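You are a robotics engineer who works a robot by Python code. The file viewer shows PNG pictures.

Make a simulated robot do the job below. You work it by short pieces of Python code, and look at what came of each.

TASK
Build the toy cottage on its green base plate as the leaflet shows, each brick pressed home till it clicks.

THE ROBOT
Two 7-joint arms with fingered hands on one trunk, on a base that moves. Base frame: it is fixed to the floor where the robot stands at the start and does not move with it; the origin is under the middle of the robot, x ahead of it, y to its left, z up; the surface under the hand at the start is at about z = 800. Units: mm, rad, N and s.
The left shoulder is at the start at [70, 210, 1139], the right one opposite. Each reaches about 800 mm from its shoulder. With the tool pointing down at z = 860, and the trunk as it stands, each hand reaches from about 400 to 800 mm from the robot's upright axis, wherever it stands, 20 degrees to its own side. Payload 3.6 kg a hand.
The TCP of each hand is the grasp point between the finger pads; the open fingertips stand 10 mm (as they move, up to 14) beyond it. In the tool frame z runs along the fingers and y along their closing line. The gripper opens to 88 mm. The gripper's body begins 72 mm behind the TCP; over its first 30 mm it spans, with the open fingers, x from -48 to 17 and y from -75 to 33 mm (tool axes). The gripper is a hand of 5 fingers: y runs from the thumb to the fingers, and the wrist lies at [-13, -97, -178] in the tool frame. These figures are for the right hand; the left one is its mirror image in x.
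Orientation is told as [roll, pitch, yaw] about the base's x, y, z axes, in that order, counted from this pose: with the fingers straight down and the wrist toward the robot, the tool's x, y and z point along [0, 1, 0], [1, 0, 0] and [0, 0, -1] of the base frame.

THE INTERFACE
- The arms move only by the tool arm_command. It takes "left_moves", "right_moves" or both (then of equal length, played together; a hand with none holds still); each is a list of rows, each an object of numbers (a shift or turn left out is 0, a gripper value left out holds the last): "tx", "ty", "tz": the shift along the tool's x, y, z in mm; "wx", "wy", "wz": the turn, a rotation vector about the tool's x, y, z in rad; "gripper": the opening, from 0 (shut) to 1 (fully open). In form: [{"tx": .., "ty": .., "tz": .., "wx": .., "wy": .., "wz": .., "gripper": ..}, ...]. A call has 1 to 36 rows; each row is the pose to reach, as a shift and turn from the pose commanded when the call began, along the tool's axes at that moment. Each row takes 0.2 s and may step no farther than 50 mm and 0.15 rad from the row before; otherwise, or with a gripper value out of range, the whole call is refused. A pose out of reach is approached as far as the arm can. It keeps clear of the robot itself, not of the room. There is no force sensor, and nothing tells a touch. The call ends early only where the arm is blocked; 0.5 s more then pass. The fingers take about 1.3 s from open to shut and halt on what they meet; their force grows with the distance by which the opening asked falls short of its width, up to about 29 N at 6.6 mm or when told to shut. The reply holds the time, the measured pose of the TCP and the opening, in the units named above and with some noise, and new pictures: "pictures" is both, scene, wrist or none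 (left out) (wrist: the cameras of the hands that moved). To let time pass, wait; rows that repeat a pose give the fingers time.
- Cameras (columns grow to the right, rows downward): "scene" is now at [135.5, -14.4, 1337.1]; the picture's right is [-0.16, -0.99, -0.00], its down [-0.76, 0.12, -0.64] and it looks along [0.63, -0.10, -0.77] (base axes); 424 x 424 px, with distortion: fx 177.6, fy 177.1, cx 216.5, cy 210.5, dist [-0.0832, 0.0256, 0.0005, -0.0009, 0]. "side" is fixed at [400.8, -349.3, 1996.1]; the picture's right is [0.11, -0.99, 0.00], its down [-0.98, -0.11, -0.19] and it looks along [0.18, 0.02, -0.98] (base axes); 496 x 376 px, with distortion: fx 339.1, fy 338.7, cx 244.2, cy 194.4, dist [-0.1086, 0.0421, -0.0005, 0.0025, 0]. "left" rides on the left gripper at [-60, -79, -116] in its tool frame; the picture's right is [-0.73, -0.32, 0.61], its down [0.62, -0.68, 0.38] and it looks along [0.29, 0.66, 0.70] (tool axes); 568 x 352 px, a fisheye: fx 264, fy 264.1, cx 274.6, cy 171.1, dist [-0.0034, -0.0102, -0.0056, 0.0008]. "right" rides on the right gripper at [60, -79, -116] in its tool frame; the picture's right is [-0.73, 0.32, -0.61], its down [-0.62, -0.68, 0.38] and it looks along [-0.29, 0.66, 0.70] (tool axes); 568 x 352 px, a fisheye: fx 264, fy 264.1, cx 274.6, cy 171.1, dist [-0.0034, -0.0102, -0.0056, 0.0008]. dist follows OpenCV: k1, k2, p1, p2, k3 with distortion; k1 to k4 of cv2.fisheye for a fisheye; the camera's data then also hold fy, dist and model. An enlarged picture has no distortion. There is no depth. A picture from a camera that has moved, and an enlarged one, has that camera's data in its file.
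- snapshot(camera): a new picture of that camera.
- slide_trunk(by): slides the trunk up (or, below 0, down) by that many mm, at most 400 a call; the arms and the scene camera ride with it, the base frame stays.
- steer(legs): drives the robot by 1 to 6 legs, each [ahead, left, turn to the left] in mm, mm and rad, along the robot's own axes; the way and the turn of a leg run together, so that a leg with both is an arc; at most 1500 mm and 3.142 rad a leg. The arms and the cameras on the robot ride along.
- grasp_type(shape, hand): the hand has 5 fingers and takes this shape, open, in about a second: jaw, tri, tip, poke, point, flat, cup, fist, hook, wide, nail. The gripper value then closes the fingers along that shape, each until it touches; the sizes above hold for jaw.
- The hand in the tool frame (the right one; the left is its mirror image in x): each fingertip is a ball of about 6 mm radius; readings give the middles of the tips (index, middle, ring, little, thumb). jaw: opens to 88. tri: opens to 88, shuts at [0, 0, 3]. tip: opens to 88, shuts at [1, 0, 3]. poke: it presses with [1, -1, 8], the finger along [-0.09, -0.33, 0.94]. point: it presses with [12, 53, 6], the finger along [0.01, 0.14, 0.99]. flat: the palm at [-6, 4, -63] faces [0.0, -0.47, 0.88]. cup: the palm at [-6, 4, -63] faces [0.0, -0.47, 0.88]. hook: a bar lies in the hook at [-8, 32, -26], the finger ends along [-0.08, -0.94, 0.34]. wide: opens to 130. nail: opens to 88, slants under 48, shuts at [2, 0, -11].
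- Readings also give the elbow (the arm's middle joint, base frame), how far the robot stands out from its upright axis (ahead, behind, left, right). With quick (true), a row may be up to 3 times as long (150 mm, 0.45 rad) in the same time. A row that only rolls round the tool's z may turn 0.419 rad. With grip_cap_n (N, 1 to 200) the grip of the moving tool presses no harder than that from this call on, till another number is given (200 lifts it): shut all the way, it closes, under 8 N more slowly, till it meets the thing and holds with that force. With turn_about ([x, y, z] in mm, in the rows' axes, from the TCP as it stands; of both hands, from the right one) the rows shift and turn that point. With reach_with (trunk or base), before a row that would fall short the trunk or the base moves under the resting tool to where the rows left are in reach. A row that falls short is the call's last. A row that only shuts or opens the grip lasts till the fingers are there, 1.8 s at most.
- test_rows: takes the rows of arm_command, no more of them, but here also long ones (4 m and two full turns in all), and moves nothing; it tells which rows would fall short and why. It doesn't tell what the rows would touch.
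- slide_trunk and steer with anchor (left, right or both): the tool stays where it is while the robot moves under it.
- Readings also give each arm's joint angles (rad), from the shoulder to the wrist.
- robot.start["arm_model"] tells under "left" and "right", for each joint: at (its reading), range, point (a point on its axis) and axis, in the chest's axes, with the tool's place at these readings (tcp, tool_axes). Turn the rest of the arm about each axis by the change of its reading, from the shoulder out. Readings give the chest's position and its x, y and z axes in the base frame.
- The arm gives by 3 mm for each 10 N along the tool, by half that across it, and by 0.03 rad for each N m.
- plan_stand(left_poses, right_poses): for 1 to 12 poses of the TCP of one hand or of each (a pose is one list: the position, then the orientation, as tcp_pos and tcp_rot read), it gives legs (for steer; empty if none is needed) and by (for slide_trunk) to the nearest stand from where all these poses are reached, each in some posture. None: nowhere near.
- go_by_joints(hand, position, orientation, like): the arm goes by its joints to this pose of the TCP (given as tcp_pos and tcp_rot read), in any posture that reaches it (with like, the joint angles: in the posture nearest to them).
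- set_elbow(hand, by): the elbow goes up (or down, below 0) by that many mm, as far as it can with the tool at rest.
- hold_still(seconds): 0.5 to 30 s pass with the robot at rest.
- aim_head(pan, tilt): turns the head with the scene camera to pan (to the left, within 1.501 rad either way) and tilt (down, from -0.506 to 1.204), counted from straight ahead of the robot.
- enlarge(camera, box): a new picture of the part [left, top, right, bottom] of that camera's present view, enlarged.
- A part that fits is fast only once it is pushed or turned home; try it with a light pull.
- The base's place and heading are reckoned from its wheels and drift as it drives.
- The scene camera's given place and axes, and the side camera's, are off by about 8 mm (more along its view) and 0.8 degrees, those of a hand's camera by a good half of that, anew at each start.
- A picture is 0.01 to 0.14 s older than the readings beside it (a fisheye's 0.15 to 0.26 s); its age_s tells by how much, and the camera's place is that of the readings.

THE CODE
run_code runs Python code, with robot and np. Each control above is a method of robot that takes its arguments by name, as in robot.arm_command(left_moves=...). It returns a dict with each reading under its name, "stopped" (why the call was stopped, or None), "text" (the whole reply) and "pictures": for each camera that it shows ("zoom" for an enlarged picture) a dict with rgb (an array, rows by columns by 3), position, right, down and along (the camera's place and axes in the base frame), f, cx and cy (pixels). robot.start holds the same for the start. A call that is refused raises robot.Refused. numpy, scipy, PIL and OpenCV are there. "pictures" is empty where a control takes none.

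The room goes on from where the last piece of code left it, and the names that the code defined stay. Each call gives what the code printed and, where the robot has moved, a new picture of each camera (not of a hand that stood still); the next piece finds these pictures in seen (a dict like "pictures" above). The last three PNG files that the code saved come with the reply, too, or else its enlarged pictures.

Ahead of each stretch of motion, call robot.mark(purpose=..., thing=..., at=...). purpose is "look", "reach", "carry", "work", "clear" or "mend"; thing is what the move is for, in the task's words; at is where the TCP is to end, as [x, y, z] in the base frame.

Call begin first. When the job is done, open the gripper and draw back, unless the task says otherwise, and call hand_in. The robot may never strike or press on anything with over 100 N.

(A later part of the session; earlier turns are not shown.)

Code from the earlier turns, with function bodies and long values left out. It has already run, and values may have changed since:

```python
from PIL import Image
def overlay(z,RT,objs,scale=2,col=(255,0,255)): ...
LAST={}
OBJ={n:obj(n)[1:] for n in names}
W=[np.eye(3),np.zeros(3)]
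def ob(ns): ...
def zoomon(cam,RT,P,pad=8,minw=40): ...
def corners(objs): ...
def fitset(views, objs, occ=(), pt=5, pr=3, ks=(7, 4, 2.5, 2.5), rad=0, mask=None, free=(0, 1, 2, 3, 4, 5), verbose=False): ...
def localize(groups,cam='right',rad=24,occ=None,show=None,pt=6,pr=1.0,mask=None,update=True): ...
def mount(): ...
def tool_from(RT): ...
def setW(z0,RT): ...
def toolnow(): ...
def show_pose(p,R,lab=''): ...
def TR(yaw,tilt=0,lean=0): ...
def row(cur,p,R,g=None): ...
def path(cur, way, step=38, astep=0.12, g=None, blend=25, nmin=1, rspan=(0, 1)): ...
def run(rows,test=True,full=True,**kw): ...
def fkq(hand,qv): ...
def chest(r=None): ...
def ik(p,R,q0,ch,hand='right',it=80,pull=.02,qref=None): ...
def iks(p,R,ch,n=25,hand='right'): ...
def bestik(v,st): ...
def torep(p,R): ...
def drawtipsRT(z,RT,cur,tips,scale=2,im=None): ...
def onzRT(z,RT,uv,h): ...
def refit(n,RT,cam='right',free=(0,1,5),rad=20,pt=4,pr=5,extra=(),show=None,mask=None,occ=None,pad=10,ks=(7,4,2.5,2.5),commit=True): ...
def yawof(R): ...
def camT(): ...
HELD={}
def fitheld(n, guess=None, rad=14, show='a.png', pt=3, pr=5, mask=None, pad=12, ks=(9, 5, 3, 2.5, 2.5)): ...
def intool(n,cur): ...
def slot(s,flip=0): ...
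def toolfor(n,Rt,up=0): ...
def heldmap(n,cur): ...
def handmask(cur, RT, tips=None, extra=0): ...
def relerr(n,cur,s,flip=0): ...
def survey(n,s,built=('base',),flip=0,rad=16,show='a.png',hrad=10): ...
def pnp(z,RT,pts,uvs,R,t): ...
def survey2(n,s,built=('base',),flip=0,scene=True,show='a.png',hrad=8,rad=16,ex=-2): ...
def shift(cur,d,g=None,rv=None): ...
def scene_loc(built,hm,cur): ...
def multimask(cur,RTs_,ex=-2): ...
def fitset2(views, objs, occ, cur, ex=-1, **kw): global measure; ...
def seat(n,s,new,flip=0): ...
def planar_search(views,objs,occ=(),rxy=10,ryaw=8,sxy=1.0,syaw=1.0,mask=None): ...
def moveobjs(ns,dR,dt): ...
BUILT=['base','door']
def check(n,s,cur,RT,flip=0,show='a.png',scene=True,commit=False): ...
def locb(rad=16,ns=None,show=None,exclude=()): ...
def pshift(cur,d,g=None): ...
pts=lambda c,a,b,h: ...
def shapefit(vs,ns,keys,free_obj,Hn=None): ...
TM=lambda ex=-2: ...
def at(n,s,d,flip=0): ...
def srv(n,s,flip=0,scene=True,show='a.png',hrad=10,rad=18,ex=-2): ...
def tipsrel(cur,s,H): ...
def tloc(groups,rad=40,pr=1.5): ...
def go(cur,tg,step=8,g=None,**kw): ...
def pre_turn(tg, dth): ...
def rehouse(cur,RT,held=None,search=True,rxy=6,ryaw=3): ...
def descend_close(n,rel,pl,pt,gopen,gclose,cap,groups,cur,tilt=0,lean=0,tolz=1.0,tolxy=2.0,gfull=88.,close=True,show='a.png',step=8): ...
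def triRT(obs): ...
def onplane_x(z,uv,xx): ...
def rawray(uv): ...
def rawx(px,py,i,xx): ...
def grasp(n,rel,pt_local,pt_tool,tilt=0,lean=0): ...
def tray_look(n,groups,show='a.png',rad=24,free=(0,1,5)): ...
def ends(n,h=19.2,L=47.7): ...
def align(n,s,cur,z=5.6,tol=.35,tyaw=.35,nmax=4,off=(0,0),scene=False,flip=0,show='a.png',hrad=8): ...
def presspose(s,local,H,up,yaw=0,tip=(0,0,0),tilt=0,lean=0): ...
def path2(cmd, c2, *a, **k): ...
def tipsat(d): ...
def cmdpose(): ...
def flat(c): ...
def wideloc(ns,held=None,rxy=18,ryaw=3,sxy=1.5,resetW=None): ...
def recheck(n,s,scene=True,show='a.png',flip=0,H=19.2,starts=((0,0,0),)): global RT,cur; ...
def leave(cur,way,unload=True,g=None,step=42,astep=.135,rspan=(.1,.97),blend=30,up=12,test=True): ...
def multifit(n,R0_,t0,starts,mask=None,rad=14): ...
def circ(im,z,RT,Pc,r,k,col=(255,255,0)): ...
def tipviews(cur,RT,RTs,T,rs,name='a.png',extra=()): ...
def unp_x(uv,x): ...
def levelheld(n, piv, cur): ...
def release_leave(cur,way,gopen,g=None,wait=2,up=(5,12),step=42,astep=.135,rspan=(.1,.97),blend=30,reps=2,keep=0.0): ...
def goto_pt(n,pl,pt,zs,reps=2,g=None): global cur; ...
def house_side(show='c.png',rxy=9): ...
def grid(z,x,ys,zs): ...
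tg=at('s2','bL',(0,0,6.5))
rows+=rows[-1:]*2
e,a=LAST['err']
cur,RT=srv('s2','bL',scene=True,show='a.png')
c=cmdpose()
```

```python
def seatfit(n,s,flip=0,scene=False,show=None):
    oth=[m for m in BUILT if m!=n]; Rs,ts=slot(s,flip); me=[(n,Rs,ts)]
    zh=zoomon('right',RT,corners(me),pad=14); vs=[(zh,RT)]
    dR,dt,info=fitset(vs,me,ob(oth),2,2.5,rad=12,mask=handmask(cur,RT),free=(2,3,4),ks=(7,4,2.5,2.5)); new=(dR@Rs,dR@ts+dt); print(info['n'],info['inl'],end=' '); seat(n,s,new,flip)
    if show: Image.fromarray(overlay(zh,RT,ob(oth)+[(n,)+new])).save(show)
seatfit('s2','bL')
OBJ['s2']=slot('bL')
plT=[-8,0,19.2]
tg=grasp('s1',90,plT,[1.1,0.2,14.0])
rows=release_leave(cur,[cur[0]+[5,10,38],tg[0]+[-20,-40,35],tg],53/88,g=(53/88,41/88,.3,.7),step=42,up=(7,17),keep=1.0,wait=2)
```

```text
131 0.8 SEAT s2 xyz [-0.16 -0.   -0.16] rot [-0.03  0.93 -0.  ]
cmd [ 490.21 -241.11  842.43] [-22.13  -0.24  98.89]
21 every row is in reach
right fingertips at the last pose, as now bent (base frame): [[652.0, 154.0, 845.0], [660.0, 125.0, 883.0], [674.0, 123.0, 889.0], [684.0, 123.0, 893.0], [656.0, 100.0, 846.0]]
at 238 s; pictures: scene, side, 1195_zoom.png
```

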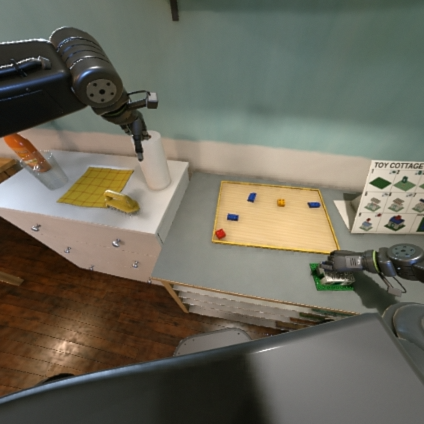

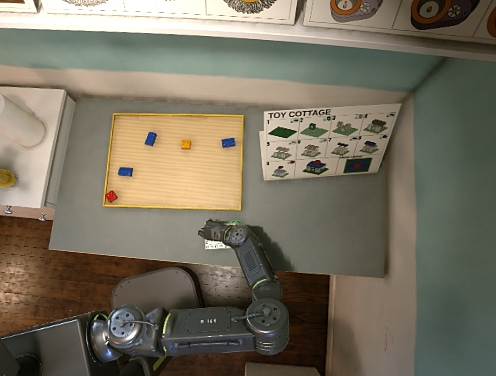

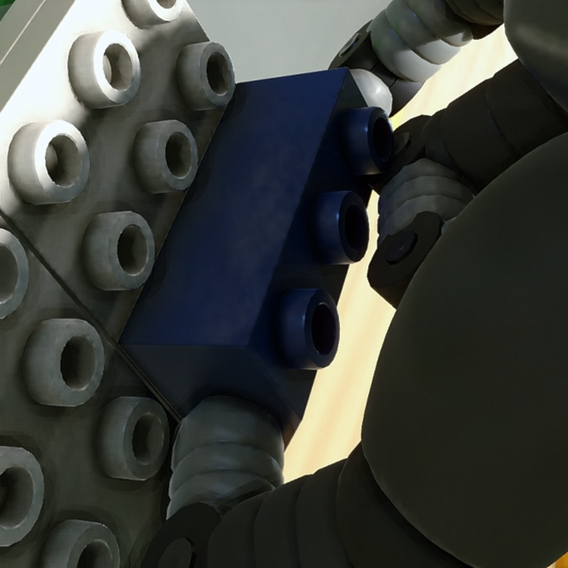

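```python
def run_split(rows,k,mark1,mark2,**kw):
    # one flowing call; the marks tell what it is for
    robot.mark(**mark2); return run(rows,test=False,**kw)
robot.mark(purpose='reach',thing='second blue roof slope',at=[round(float(v),1) for v in W[0].T@(tg[0]+[0,0,-15]-W[1])])
r=run(rows,test=False)
zz,RT=wideloc(['s1'],rxy=14,ryaw=2,sxy=1)
cur,RT=tray_look('s1',[['s1'],['red'],['s3']],rad=16,show='b.png')
print('row in tool',(OBJ['s1'][1]+OBJ['s1'][0]@plT-cur[0])@cur[1])
house_side(rxy=6)
```

```text
t 244.0 stop None pos [653.7, 127.0, 834.9] rot [ 0.06  0.4  92.36] open 41.2
 tips [[1.3, 25.4, -11.2], [-6.8, -3.2, -39.8], [-20.5, -6.3, -45.5], [-30.9, -6.8, -52.0], [0.2, -27.4, -11.3]] 
 q [1.056, 0.681, -1.346, 1.272, 1.707, -0.878, -0.871] elbow [481.8, -186.5, 1088.4] base [65.2, 61.5, 0.381] chest [69.7, 59.2, 1207.0]
search (np.float64(3.0), np.float64(-2.0), np.float64(0.0))
tool [653.11 120.82 836.59] [ 0.13  0.34 91.56]
loc {'n': 357, 'inl': 0.86, 'v': array([-1.55, -1.56,  2.36,  0.07, -0.08, -0.28]), 'sd': array([0.04, 0.08, 0.11, 0.09, 0.06, 0.05])}
tool [654.62 122.31 834.24] [ 0.21  0.41 91.83]
s1 [662.91 118.88 802.68] [0.  0.  1.7] {'n': 163, 'inl': 0.9, 'v': array([0.04, 0.01, 0.  , 0.  , 0.  , 0.1 ]), 'sd': array([0.02, 0.03, 0.  , 0.  , 0.  , 0.09])}
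row in tool [-0.22 -3.58 12.38]
side (np.float64(2.0), np.float64(-3.0), np.float64(0.0)) house [ 478.18 -266.91  796.99] 9.58
at 244 s; pictures: scene, right, side, b.png, c.png
```

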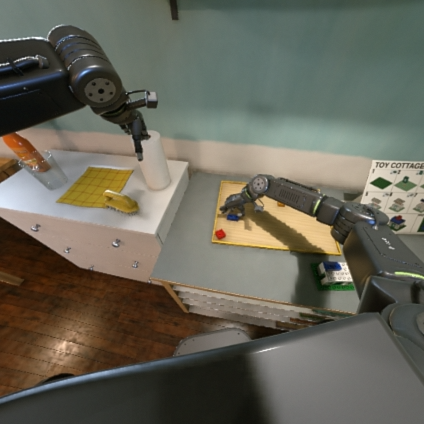

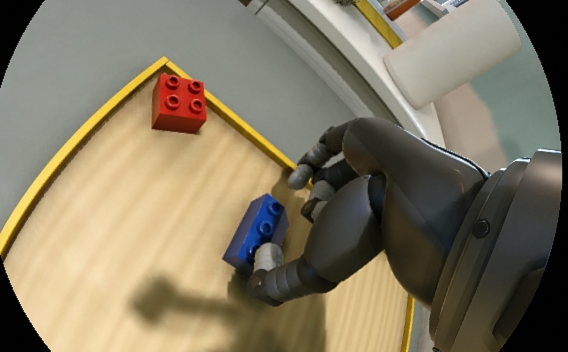

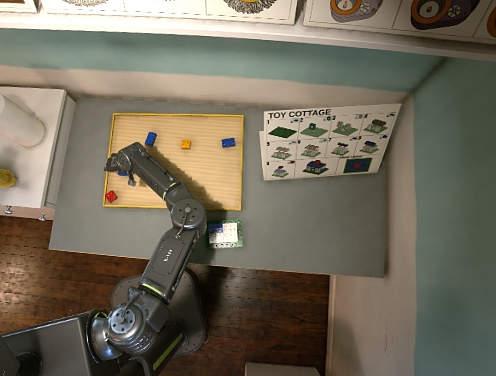

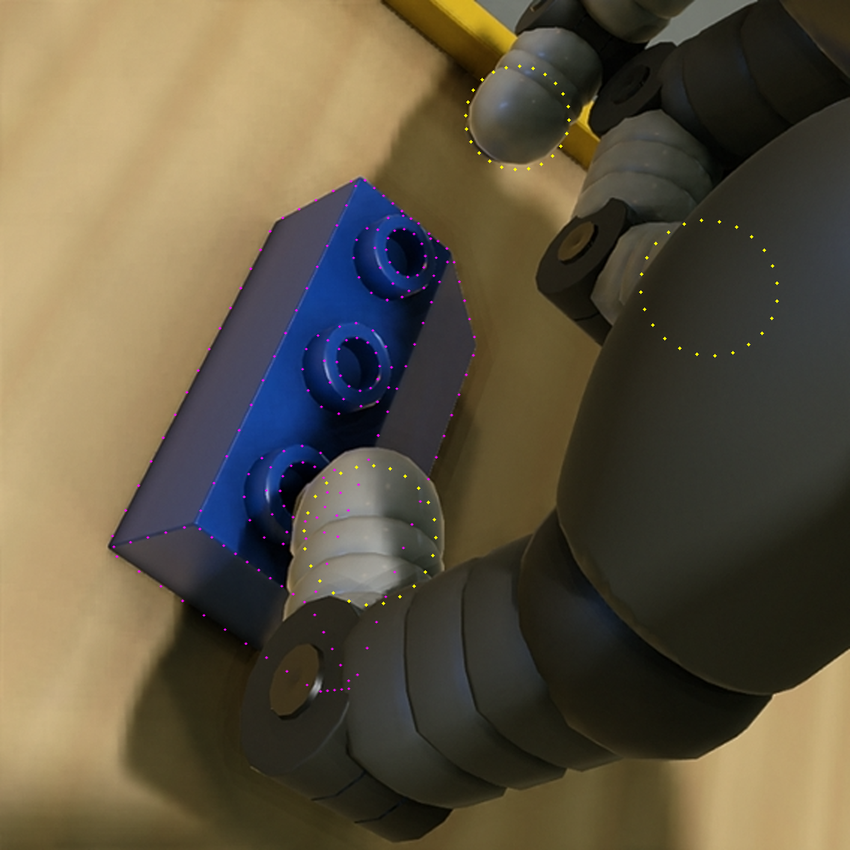

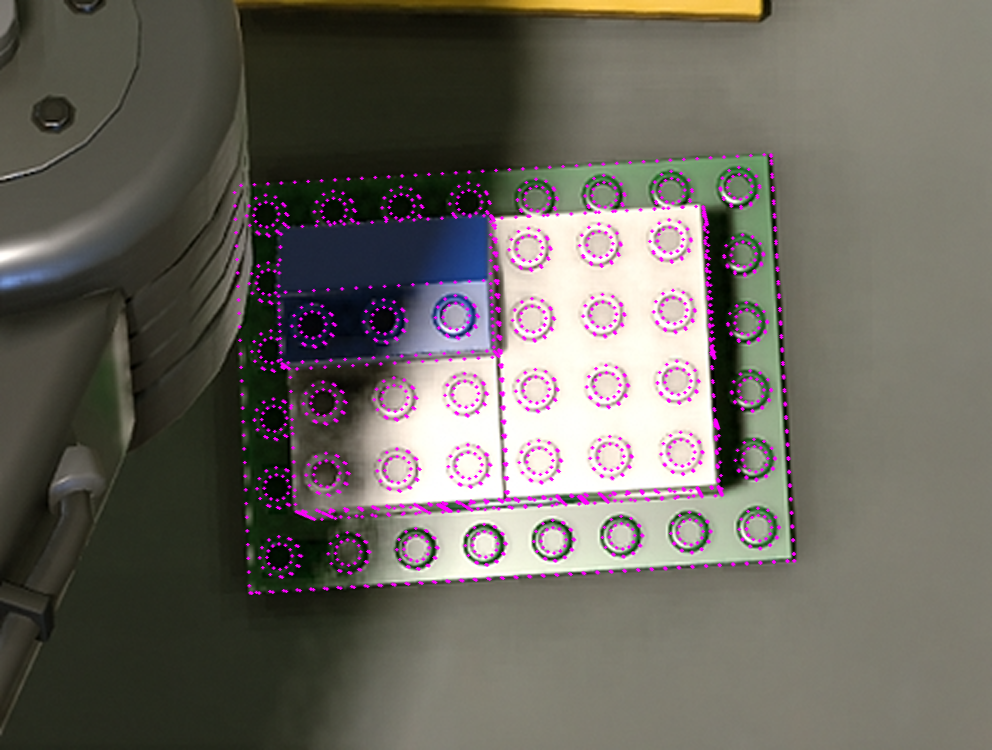

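```python
r=goto_pt('s1',plT,[1.1,.2,4.6],(.2,.6,1))
cur,RT=tray_look('s1',[['s1'],['red']],rad=14,show='b.png')
e=(OBJ['s1'][1]+OBJ['s1'][0]@plT-cur[0])@cur[1]; print('row in tool',e)
if abs(e[0]-1.1)<3 and abs(e[1]-.2)<2.0:
    dx,dy=e[0]-1.1,e[1]-.2
    r=run([dict(tx=dx,ty=dy,tz=1.),dict(tx=dx,ty=dy,tz=(e[2]+2.2)*.6)]+[dict(tx=dx,ty=dy,tz=e[2]+2.2)]*3,test=False,full=False)
    cur,RT=tray_look('s1',[['s1'],['red']],rad=14,show='b.png')
    print('row in tool',(OBJ['s1'][1]+OBJ['s1'][0]@plT-cur[0])@cur[1]); c=cmdpose(); show_pose(*c,'cmd')
```

```text
t 245.0 stop None pos [653.1, 123.2, 827.6] rot [-0.06  0.4  92.36] open 41.2
loc {'n': 355, 'inl': 0.88, 'v': array([-1.23, -0.2 , -0.25, -0.05, -0.11, -0.05]), 'sd': array([0.02, 0.04, 0.04, 0.08, 0.05, 0.05])}
tool [656.16 117.22 828.07] [ 0.24  0.41 91.86]
s1 [662.93 118.89 802.68] [0.   0.   1.66] {'n': 162, 'inl': 0.91, 'v': array([ 0.02,  0.  ,  0.  ,  0.  ,  0.  , -0.04]), 'sd': array([0.02, 0.03, 0.  , 0.  , 0.  , 0.09])}
row in tool [1.16 1.52 6.18]
t 246.2 stop None pos [652.6, 123.9, 819.9] rot [-0.06  0.52 92.36] open 41.2
loc {'n': 340, 'inl': 0.88, 'v': array([-0.06,  2.29, -0.19, -0.09, -0.  , -0.03]), 'sd': array([0.02, 0.04, 0.04, 0.08, 0.05, 0.05])}
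tool [655.98 118.08 820.84] [ 0.14  0.41 91.87]
s1 [662.97 118.88 802.68] [0.   0.   1.66] {'n': 149, 'inl': 0.9, 'v': array([ 0.04, -0.  ,  0.  ,  0.  ,  0.  ,  0.01]), 'sd': array([0.02, 0.03, 0.  , 0.  , 0.  , 0.1 ])}
row in tool [ 0.99  0.59 -1.04]
cmd [656.92 118.43 817.89] [ 0.16 -0.25 92.03]
at 246 s; pictures: scene, right, side, b.png
```

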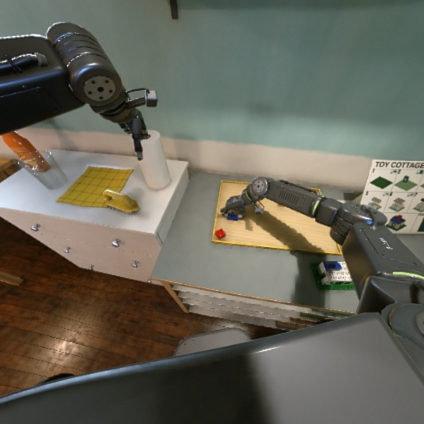

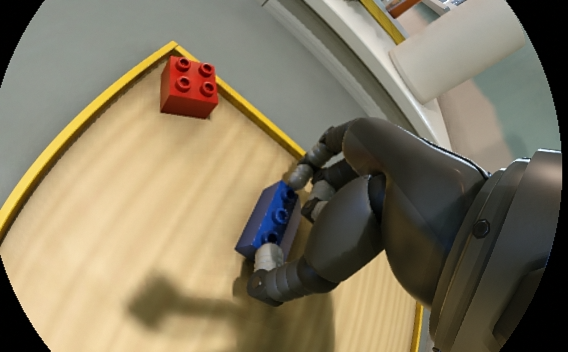

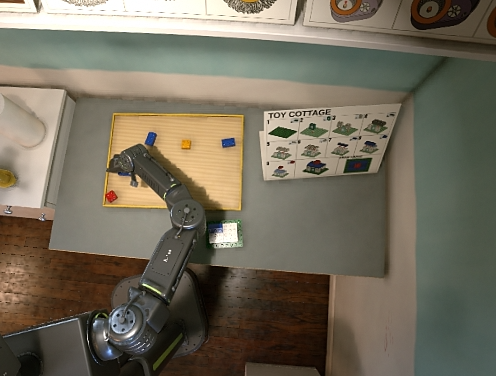

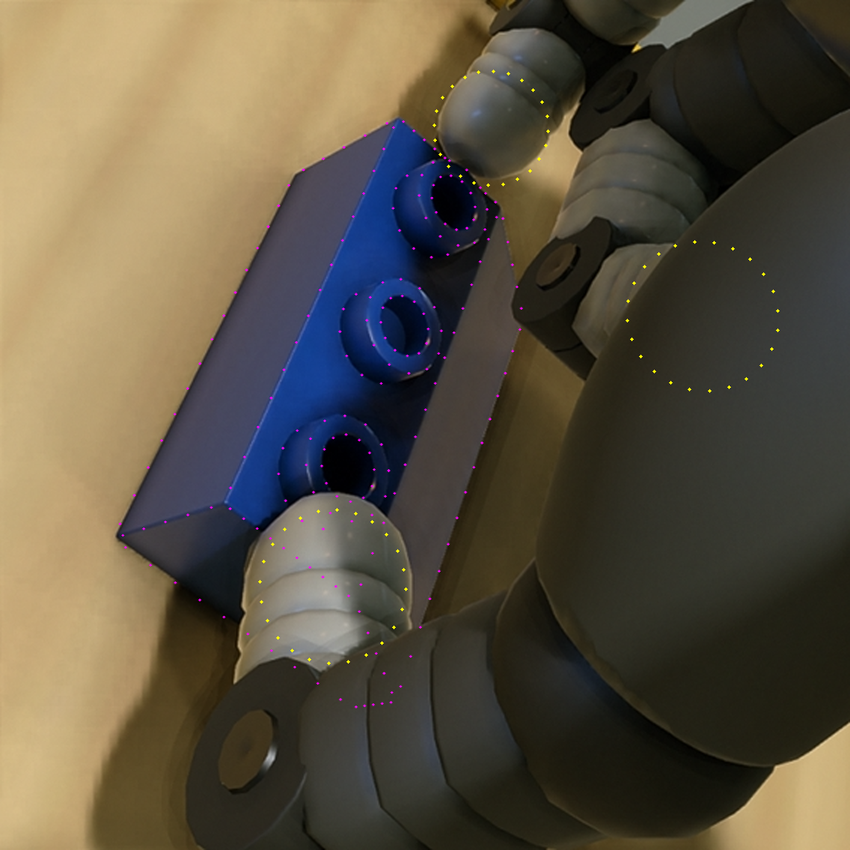

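```python
r=run([dict(gripper=0)]*2,test=False,grip_cap_n=5,full=False)
fitheld('s1',intool('s1',cur),rad=16,mask=TM(),show=None)
robot.mark(purpose='carry',thing='second blue roof slope',at=[round(float(v),1) for v in W[0].T@(at('s1','bR',(0,0,3.5))[0]-W[1])])
r=run([dict(tz=-z) for z in (1.5,3.5,6,9,13,13)],test=False)
R,t=HELD['s1']; multifit('s1',R,t,[((0,0,0),(0,0,0)),((0,1,2.8),(0,0,0)),((1,1,2.8),(0,4,0)),((0,0,8),(0,0,0))],mask=TM())
R,t=HELD['s1']; print('studs base in tool',t+R@[-8,20.6,19.2],t+R@[-8,-20.6,19.2])
```

```text
t 247.2 stop None pos [654.5, 123.7, 819.2] rot [-0.06  0.52 92.36] open 39.9
held s1 t [-7.44  0.69 18.21] zaxis [0.005, -0.011, -1.0] {'n': 164, 'inl': 0.9, 'v': array([-0.36, -0.05,  0.07, -0.21, -0.16,  0.11]), 'sd': array([0.09, 0.15, 0.18, 0.16, 0.13, 0.11])}
t 248.7 stop None pos [654.6, 122.6, 831.6] rot [-0.06  0.4  92.36] open 36.6
 tips [[1.1, 23.3, -11.0], [-7.0, -1.7, -46.4], [-21.5, -4.4, -54.2], [-30.9, -4.6, -57.9], [0.5, -25.0, -11.6]] 
 q [1.07, 0.689, -1.368, 1.269, 1.73, -0.869, -0.883] elbow [482.1, -188.5, 1086.6] base [65.2, 61.5, 0.381] chest [70.6, 59.4, 1204.9]
held s1 [-7.3   1.18 20.82] [0.014, 0.009, -1.0] inl 0.9
studs base in tool [ 0.68 22.06  1.92] [  1.26 -19.13   1.55]
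at 249 s; pictures: scene, right, side, a.png
```

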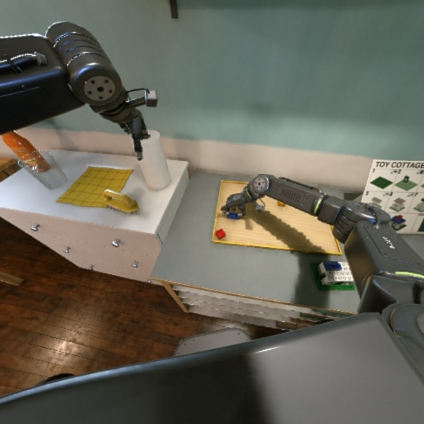

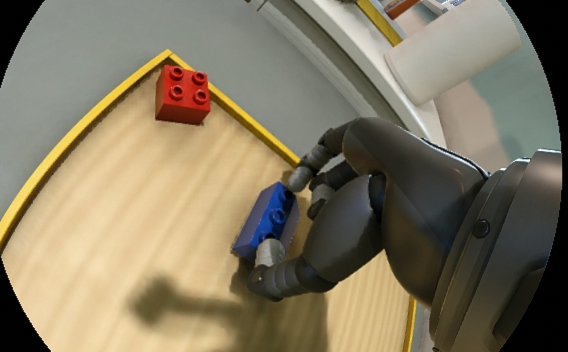

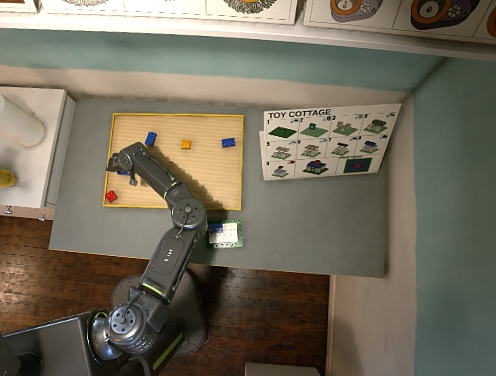

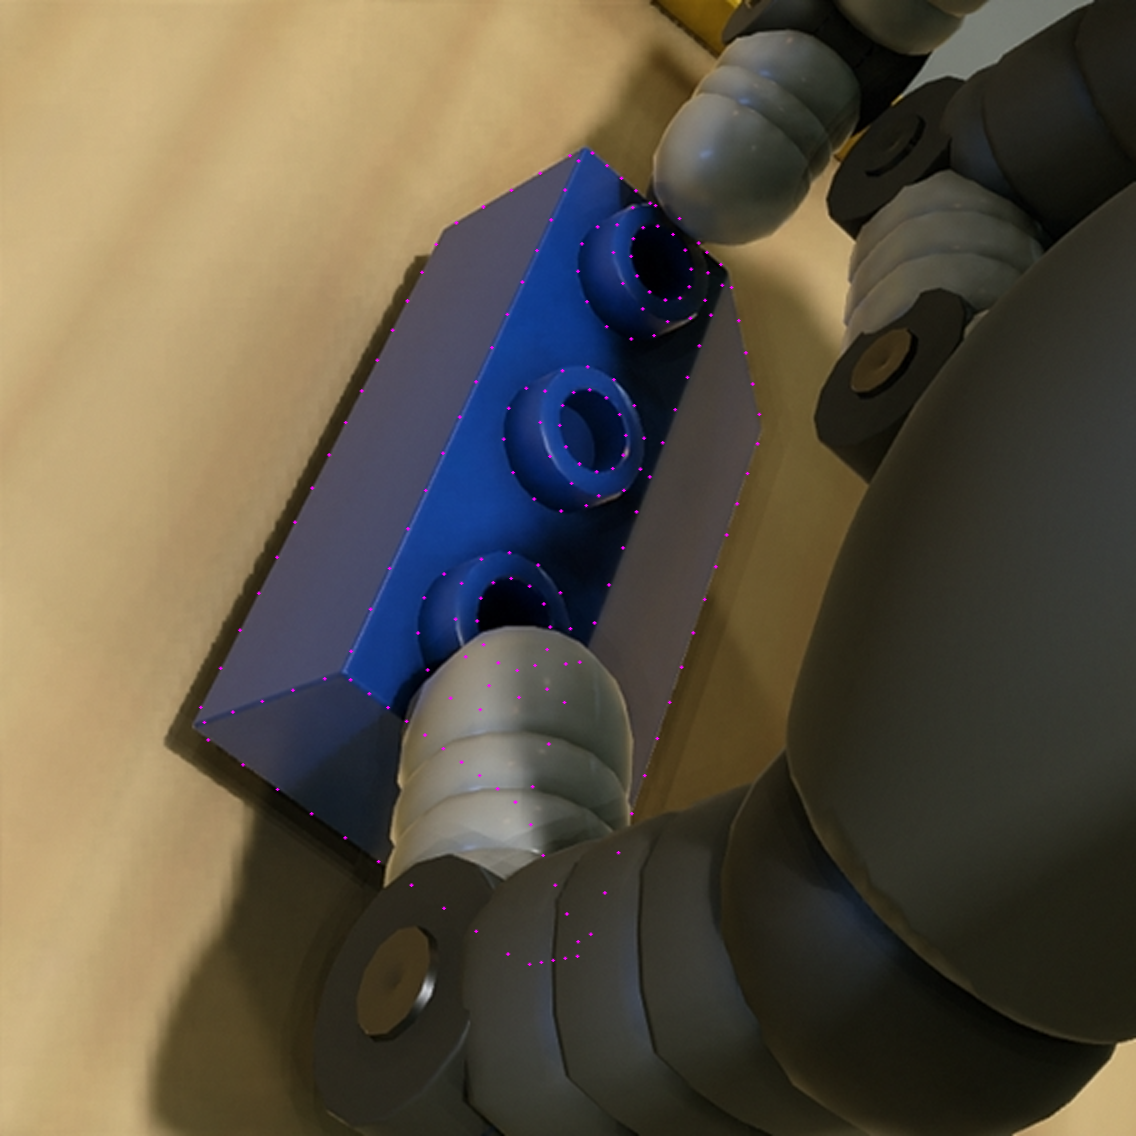

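```python
del OBJ['s1']
cur=toolnow(); keep=HELD['s1']; HELD['s1']=levelheld('s1',[-8,0,22.8],cur); tg=at('s1','bR',(0,-9,13)); w1=at('s1','bR',(70,-14,17)); HELD['s1']=keep
rows=path(cur,[cur[0]+[-6,-40,35],w1[0],tg],step=31,astep=.085,blend=45,rspan=(.05,.8)); rows+=rows[-1:]*2
r=run(rows)
R,t=HELD['s1']; multifit('s1',R,t,[((0,0,0),(0,0,0)),((1.5,0,0),(0,4,0))],mask=TM())
R,t=HELD['s1']; print('studs base in tool',t+R@[-8,20.6,19.2],t+R@[-8,-20.6,19.2])
zz,RT=wideloc(BUILT,'s1',rxy=8,ryaw=2,sxy=1)
cur,RT=srv('s1','bR',scene=False,show='b.png')
```

```text
test: every row is in reach
right fingertips at the last pose, as now bent (base frame): [[488.0, -271.0, 890.0], [500.0, -295.0, 926.0], [514.0, -294.0, 933.0], [524.0, -293.0, 937.0], [497.0, -319.0, 892.0]]
t 254.0 stop None pos [491.5, -294.5, 879.7] rot [ -0.17   0.17 100.78] open 35.5
 tips [[0.6, 24.6, -9.4], [-6.9, -2.7, -45.8], [-20.6, -5.2, -51.9], [-31.0, -6.1, -55.8], [1.3, -24.3, -11.5]] 
 q [0.787, 1.82, -1.487, 1.689, 2.48, -1.019, -2.021] elbow [292.3, -403.9, 1246.1] base [65.2, 61.5, 0.381] chest [69.2, 57.9, 1207.4]
held s1 [-5.65  1.2  21.78] [-0.039, 0.033, -0.999] inl 0.9
studs base in tool [ 1.15 22.6   3.  ] [  2.04 -18.57   1.61]
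search (np.float64(1.0), np.float64(-1.0), np.float64(0.0))
tool [ 492.43 -299.03  879.46] [  0.11   0.02 100.28]
loc 2055 0.89 [ 0.31  0.73 -1.04  0.08  0.18  0.32]
tool [ 491.76 -299.78  880.61] [-0.05  0.14 99.97]
held [-5.6   1.14 21.66] [-0.04, 0.032, -0.999] 162 0.9 [0.07 0.14 0.17 0.16 0.13 0.11]
ERR vs slot bR xyz [-2.46 -9.55 11.15] rot [-1.99  2.19 -0.9 ]
at 254 s; pictures: scene, right, side, a.png, b.png
```

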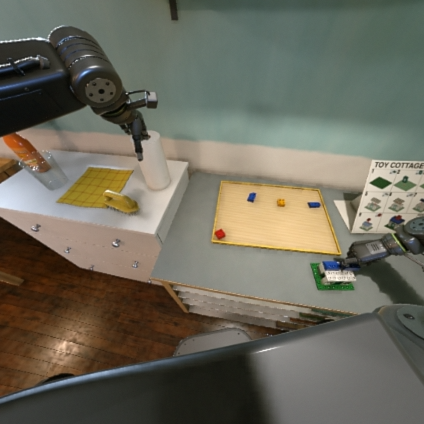

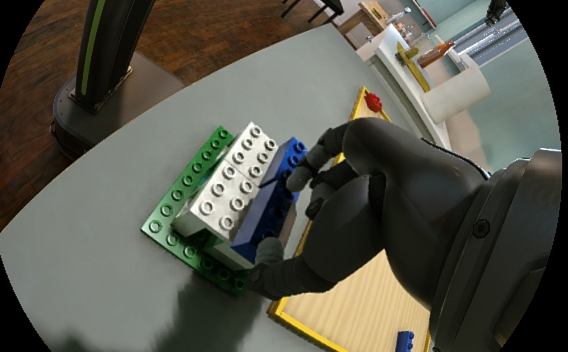

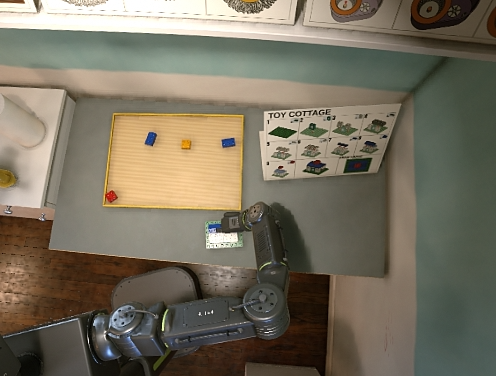

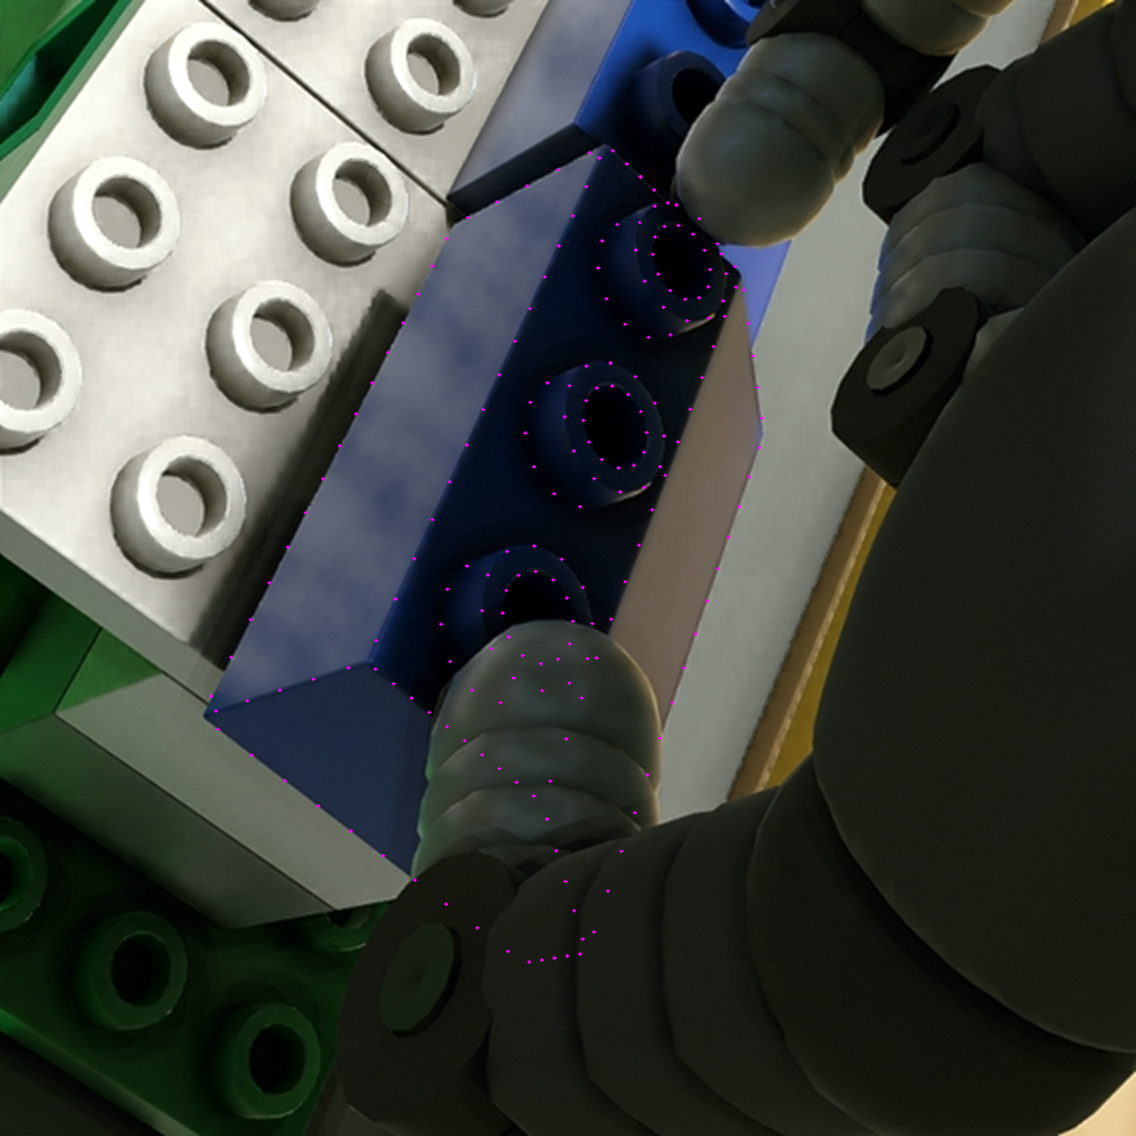

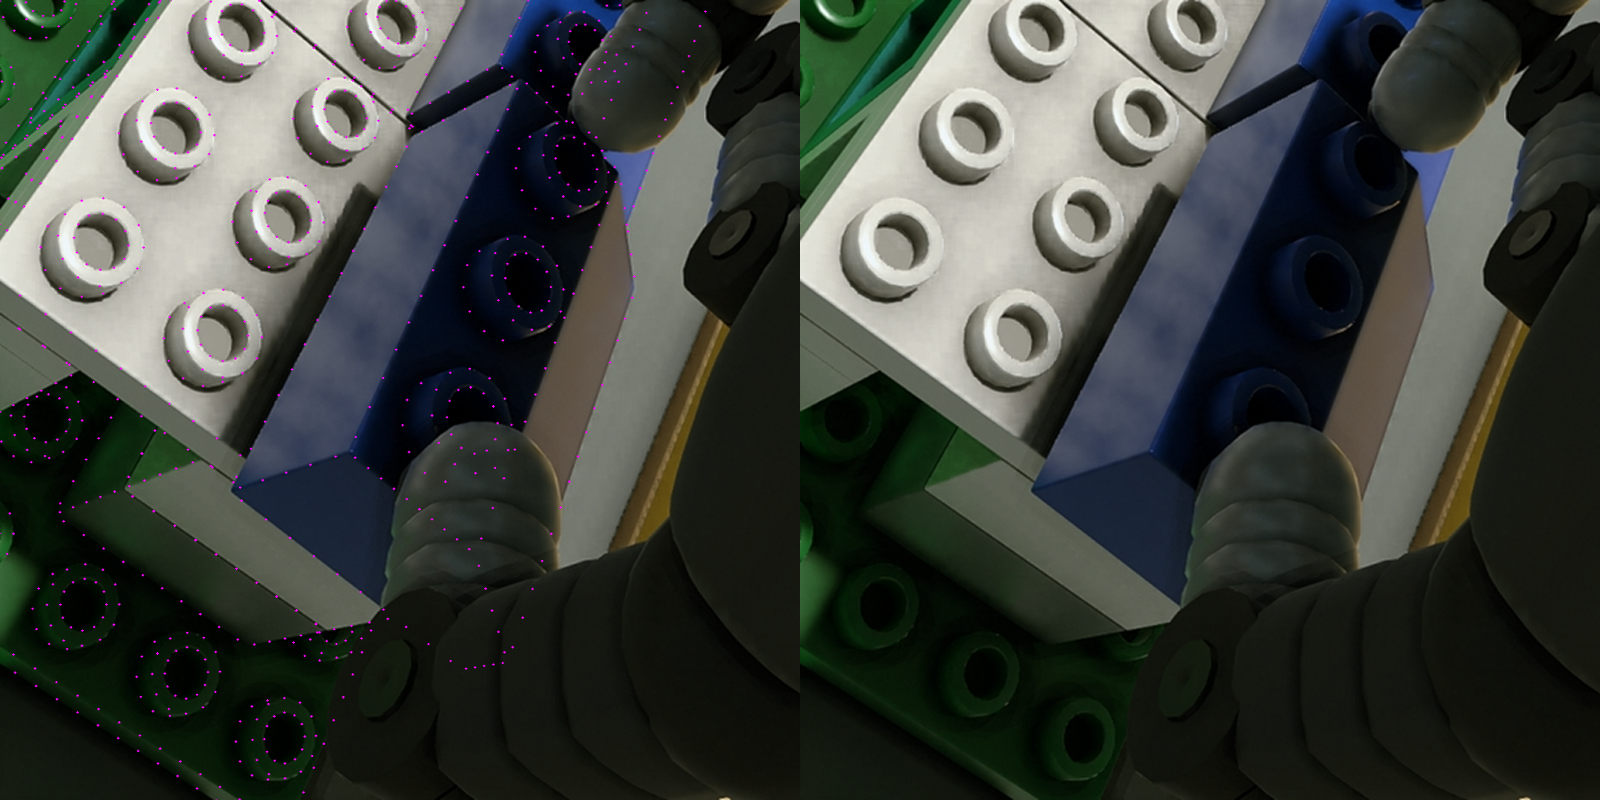

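```python
tg=at('s1','bR',(0.2,-0.9,4.8))
rows=path(cur,[tg[0]+[0,-.5,2.5],tg],step=4.5,astep=.03,blend=2); rows+=rows[-1:]*2
r=run(rows,test=False,full=False)
cur,RT=srv('s1','bR',scene=True,show='b.png')
```

```text
t 255.3 stop None pos [493.3, -287.1, 872.4] rot [ -2.18  -1.6  101.87] open 35.5
loc 2056 0.89 [ 0.52 -0.54  0.41  0.07 -0.14 -0.01]
tool [ 492.02 -292.07  873.64] [ -1.95  -1.68 101.08]
scene 2140 0.93
held [-5.48  1.09 21.64] [-0.043, 0.032, -0.999] 305 0.84 [0.03 0.05 0.05 0.13 0.12 0.09]
ERR vs slot bR xyz [-0.37 -1.24  4.45] rot [-0.18  0.51  0.23]
at 255 s; pictures: scene, right, side, b.png
```

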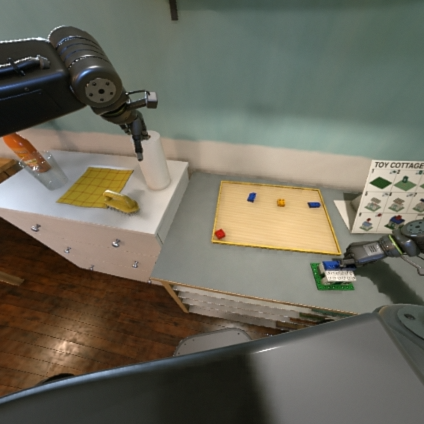

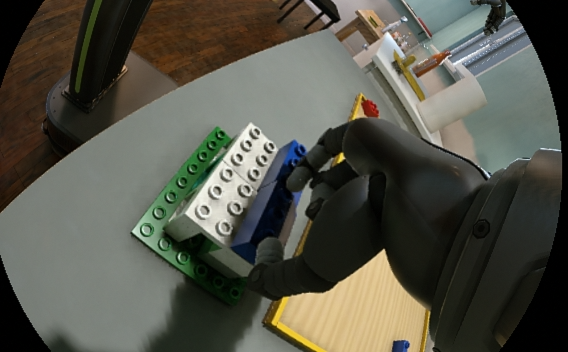

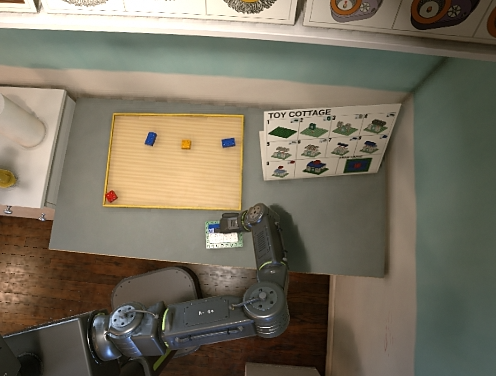

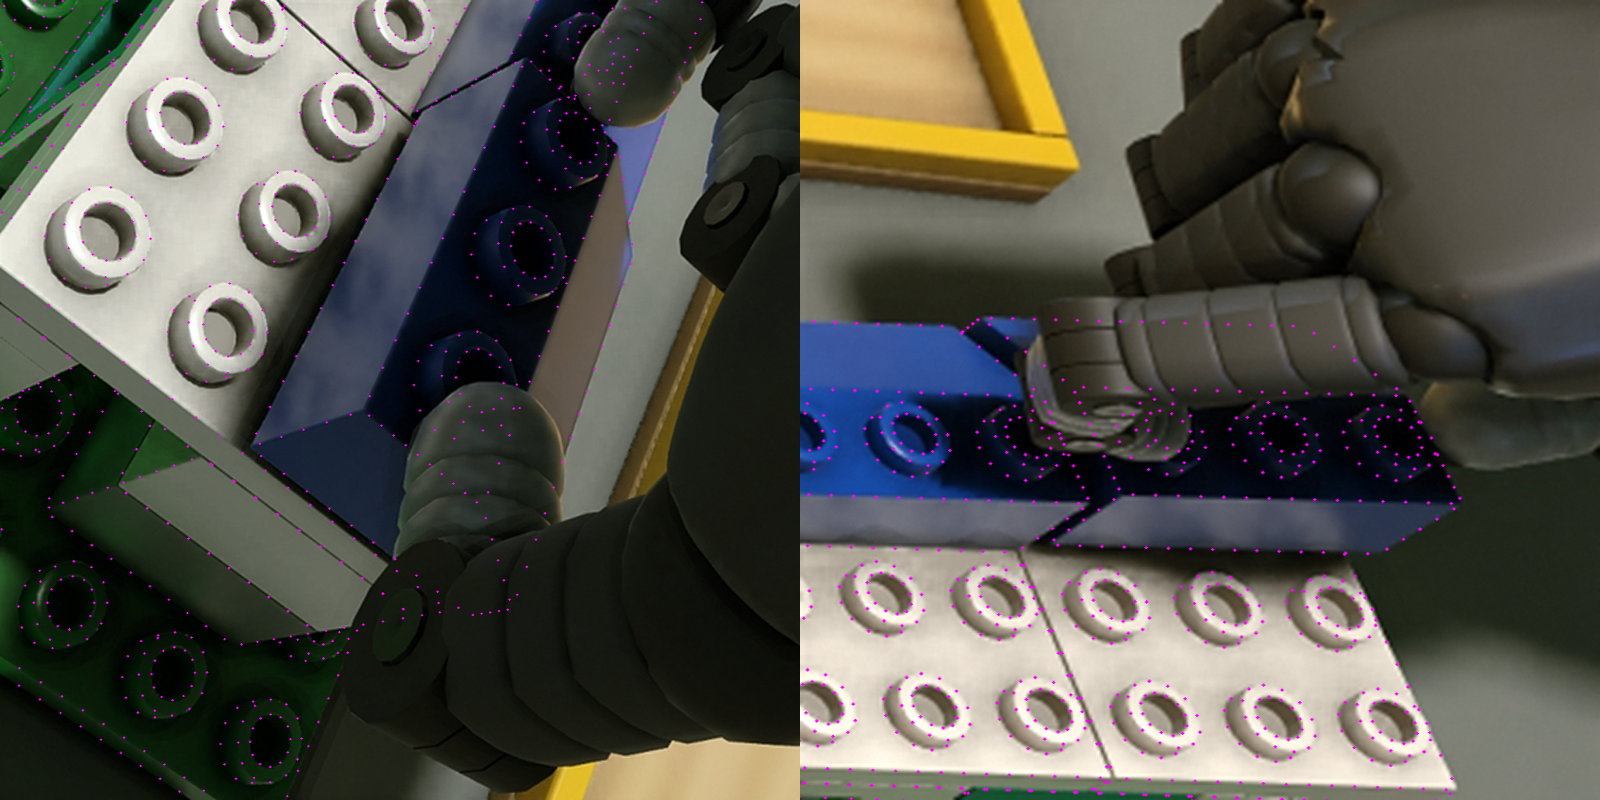

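```python
r=run([pshift(cur,[.5,1.0,0]),pshift(cur,[.8,1.7,-.5]),pshift(cur,[.8,1.7,-1.4]),pshift(cur,[.8,1.7,-2.2]),pshift(cur,[.8,1.7,-2.2])],test=False,full=False)
cur,RT=srv('s1','bR',scene=True,show='b.png')
```

```text
t 256.9 stop None pos [492.7, -284.3, 872.3] rot [ -2.18  -1.55 101.87] open 35.3
loc 2088 0.89 [ 0.66  0.3   0.53 -0.06  0.15  0.03]
tool [ 492.78 -289.96  872.77] [ -2.15  -1.63 101.05]
scene 2119 0.93
held [-5.6   0.68 21.23] [-0.048, 0.031, -0.998] 296 0.85 [0.03 0.05 0.05 0.13 0.13 0.1 ]
ERR vs slot bR xyz [0.91 0.28 4.  ] rot [-0.15  0.58  0.54]
at 257 s; pictures: scene, side, b.png
```

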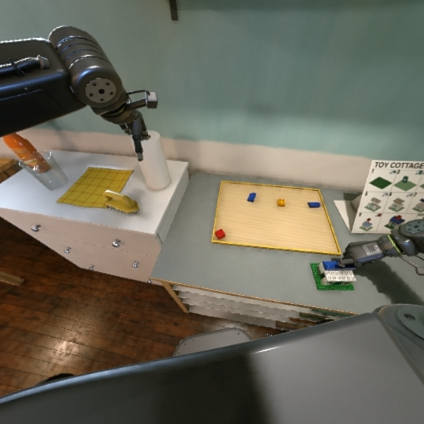

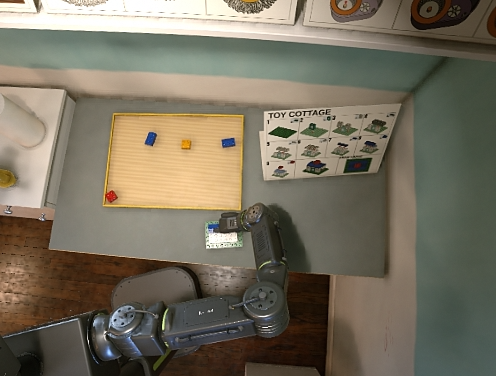

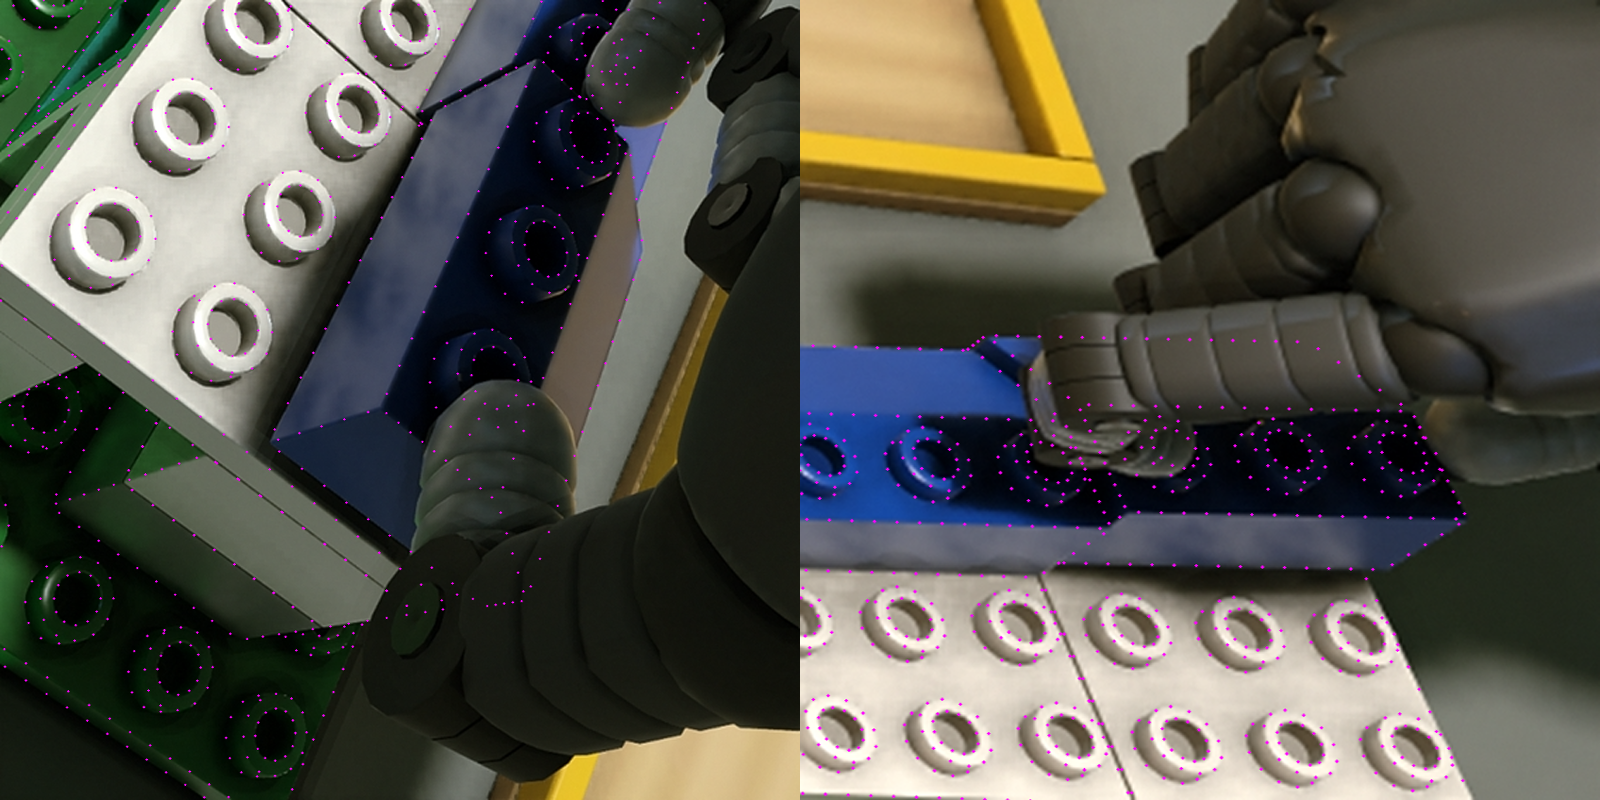

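```python
r=run([pshift(cur,[-1.,-.3,.3]),pshift(cur,[-1.9,-.5,.1]),pshift(cur,[-1.9,-.5,-.2]),pshift(cur,[-1.9,-.5,-.2]),pshift(cur,[-1.9,-.5,-.2])],test=False,full=False)
cur,RT=srv('s1','bR',scene=True,show='b.png')
```

```text
t 258.6 stop None pos [492.0, -283.5, 870.9] rot [ -2.18  -1.6  101.87] open 35.0
loc 2040 0.89 [-0.35  0.67 -0.07  0.08 -0.05  0.11]
tool [ 491.27 -290.55  871.72] [ -2.14  -1.71 100.99]
scene 2149 0.93
held [-6.42  0.81 20.73] [0.022, 0.042, -0.999] 307 0.85 [0.03 0.05 0.05 0.13 0.13 0.1 ]
ERR vs slot bR xyz [0.13 0.1  3.48] rot [-0.63 -3.44 -0.05]
at 259 s; pictures: scene, side, b.png
```

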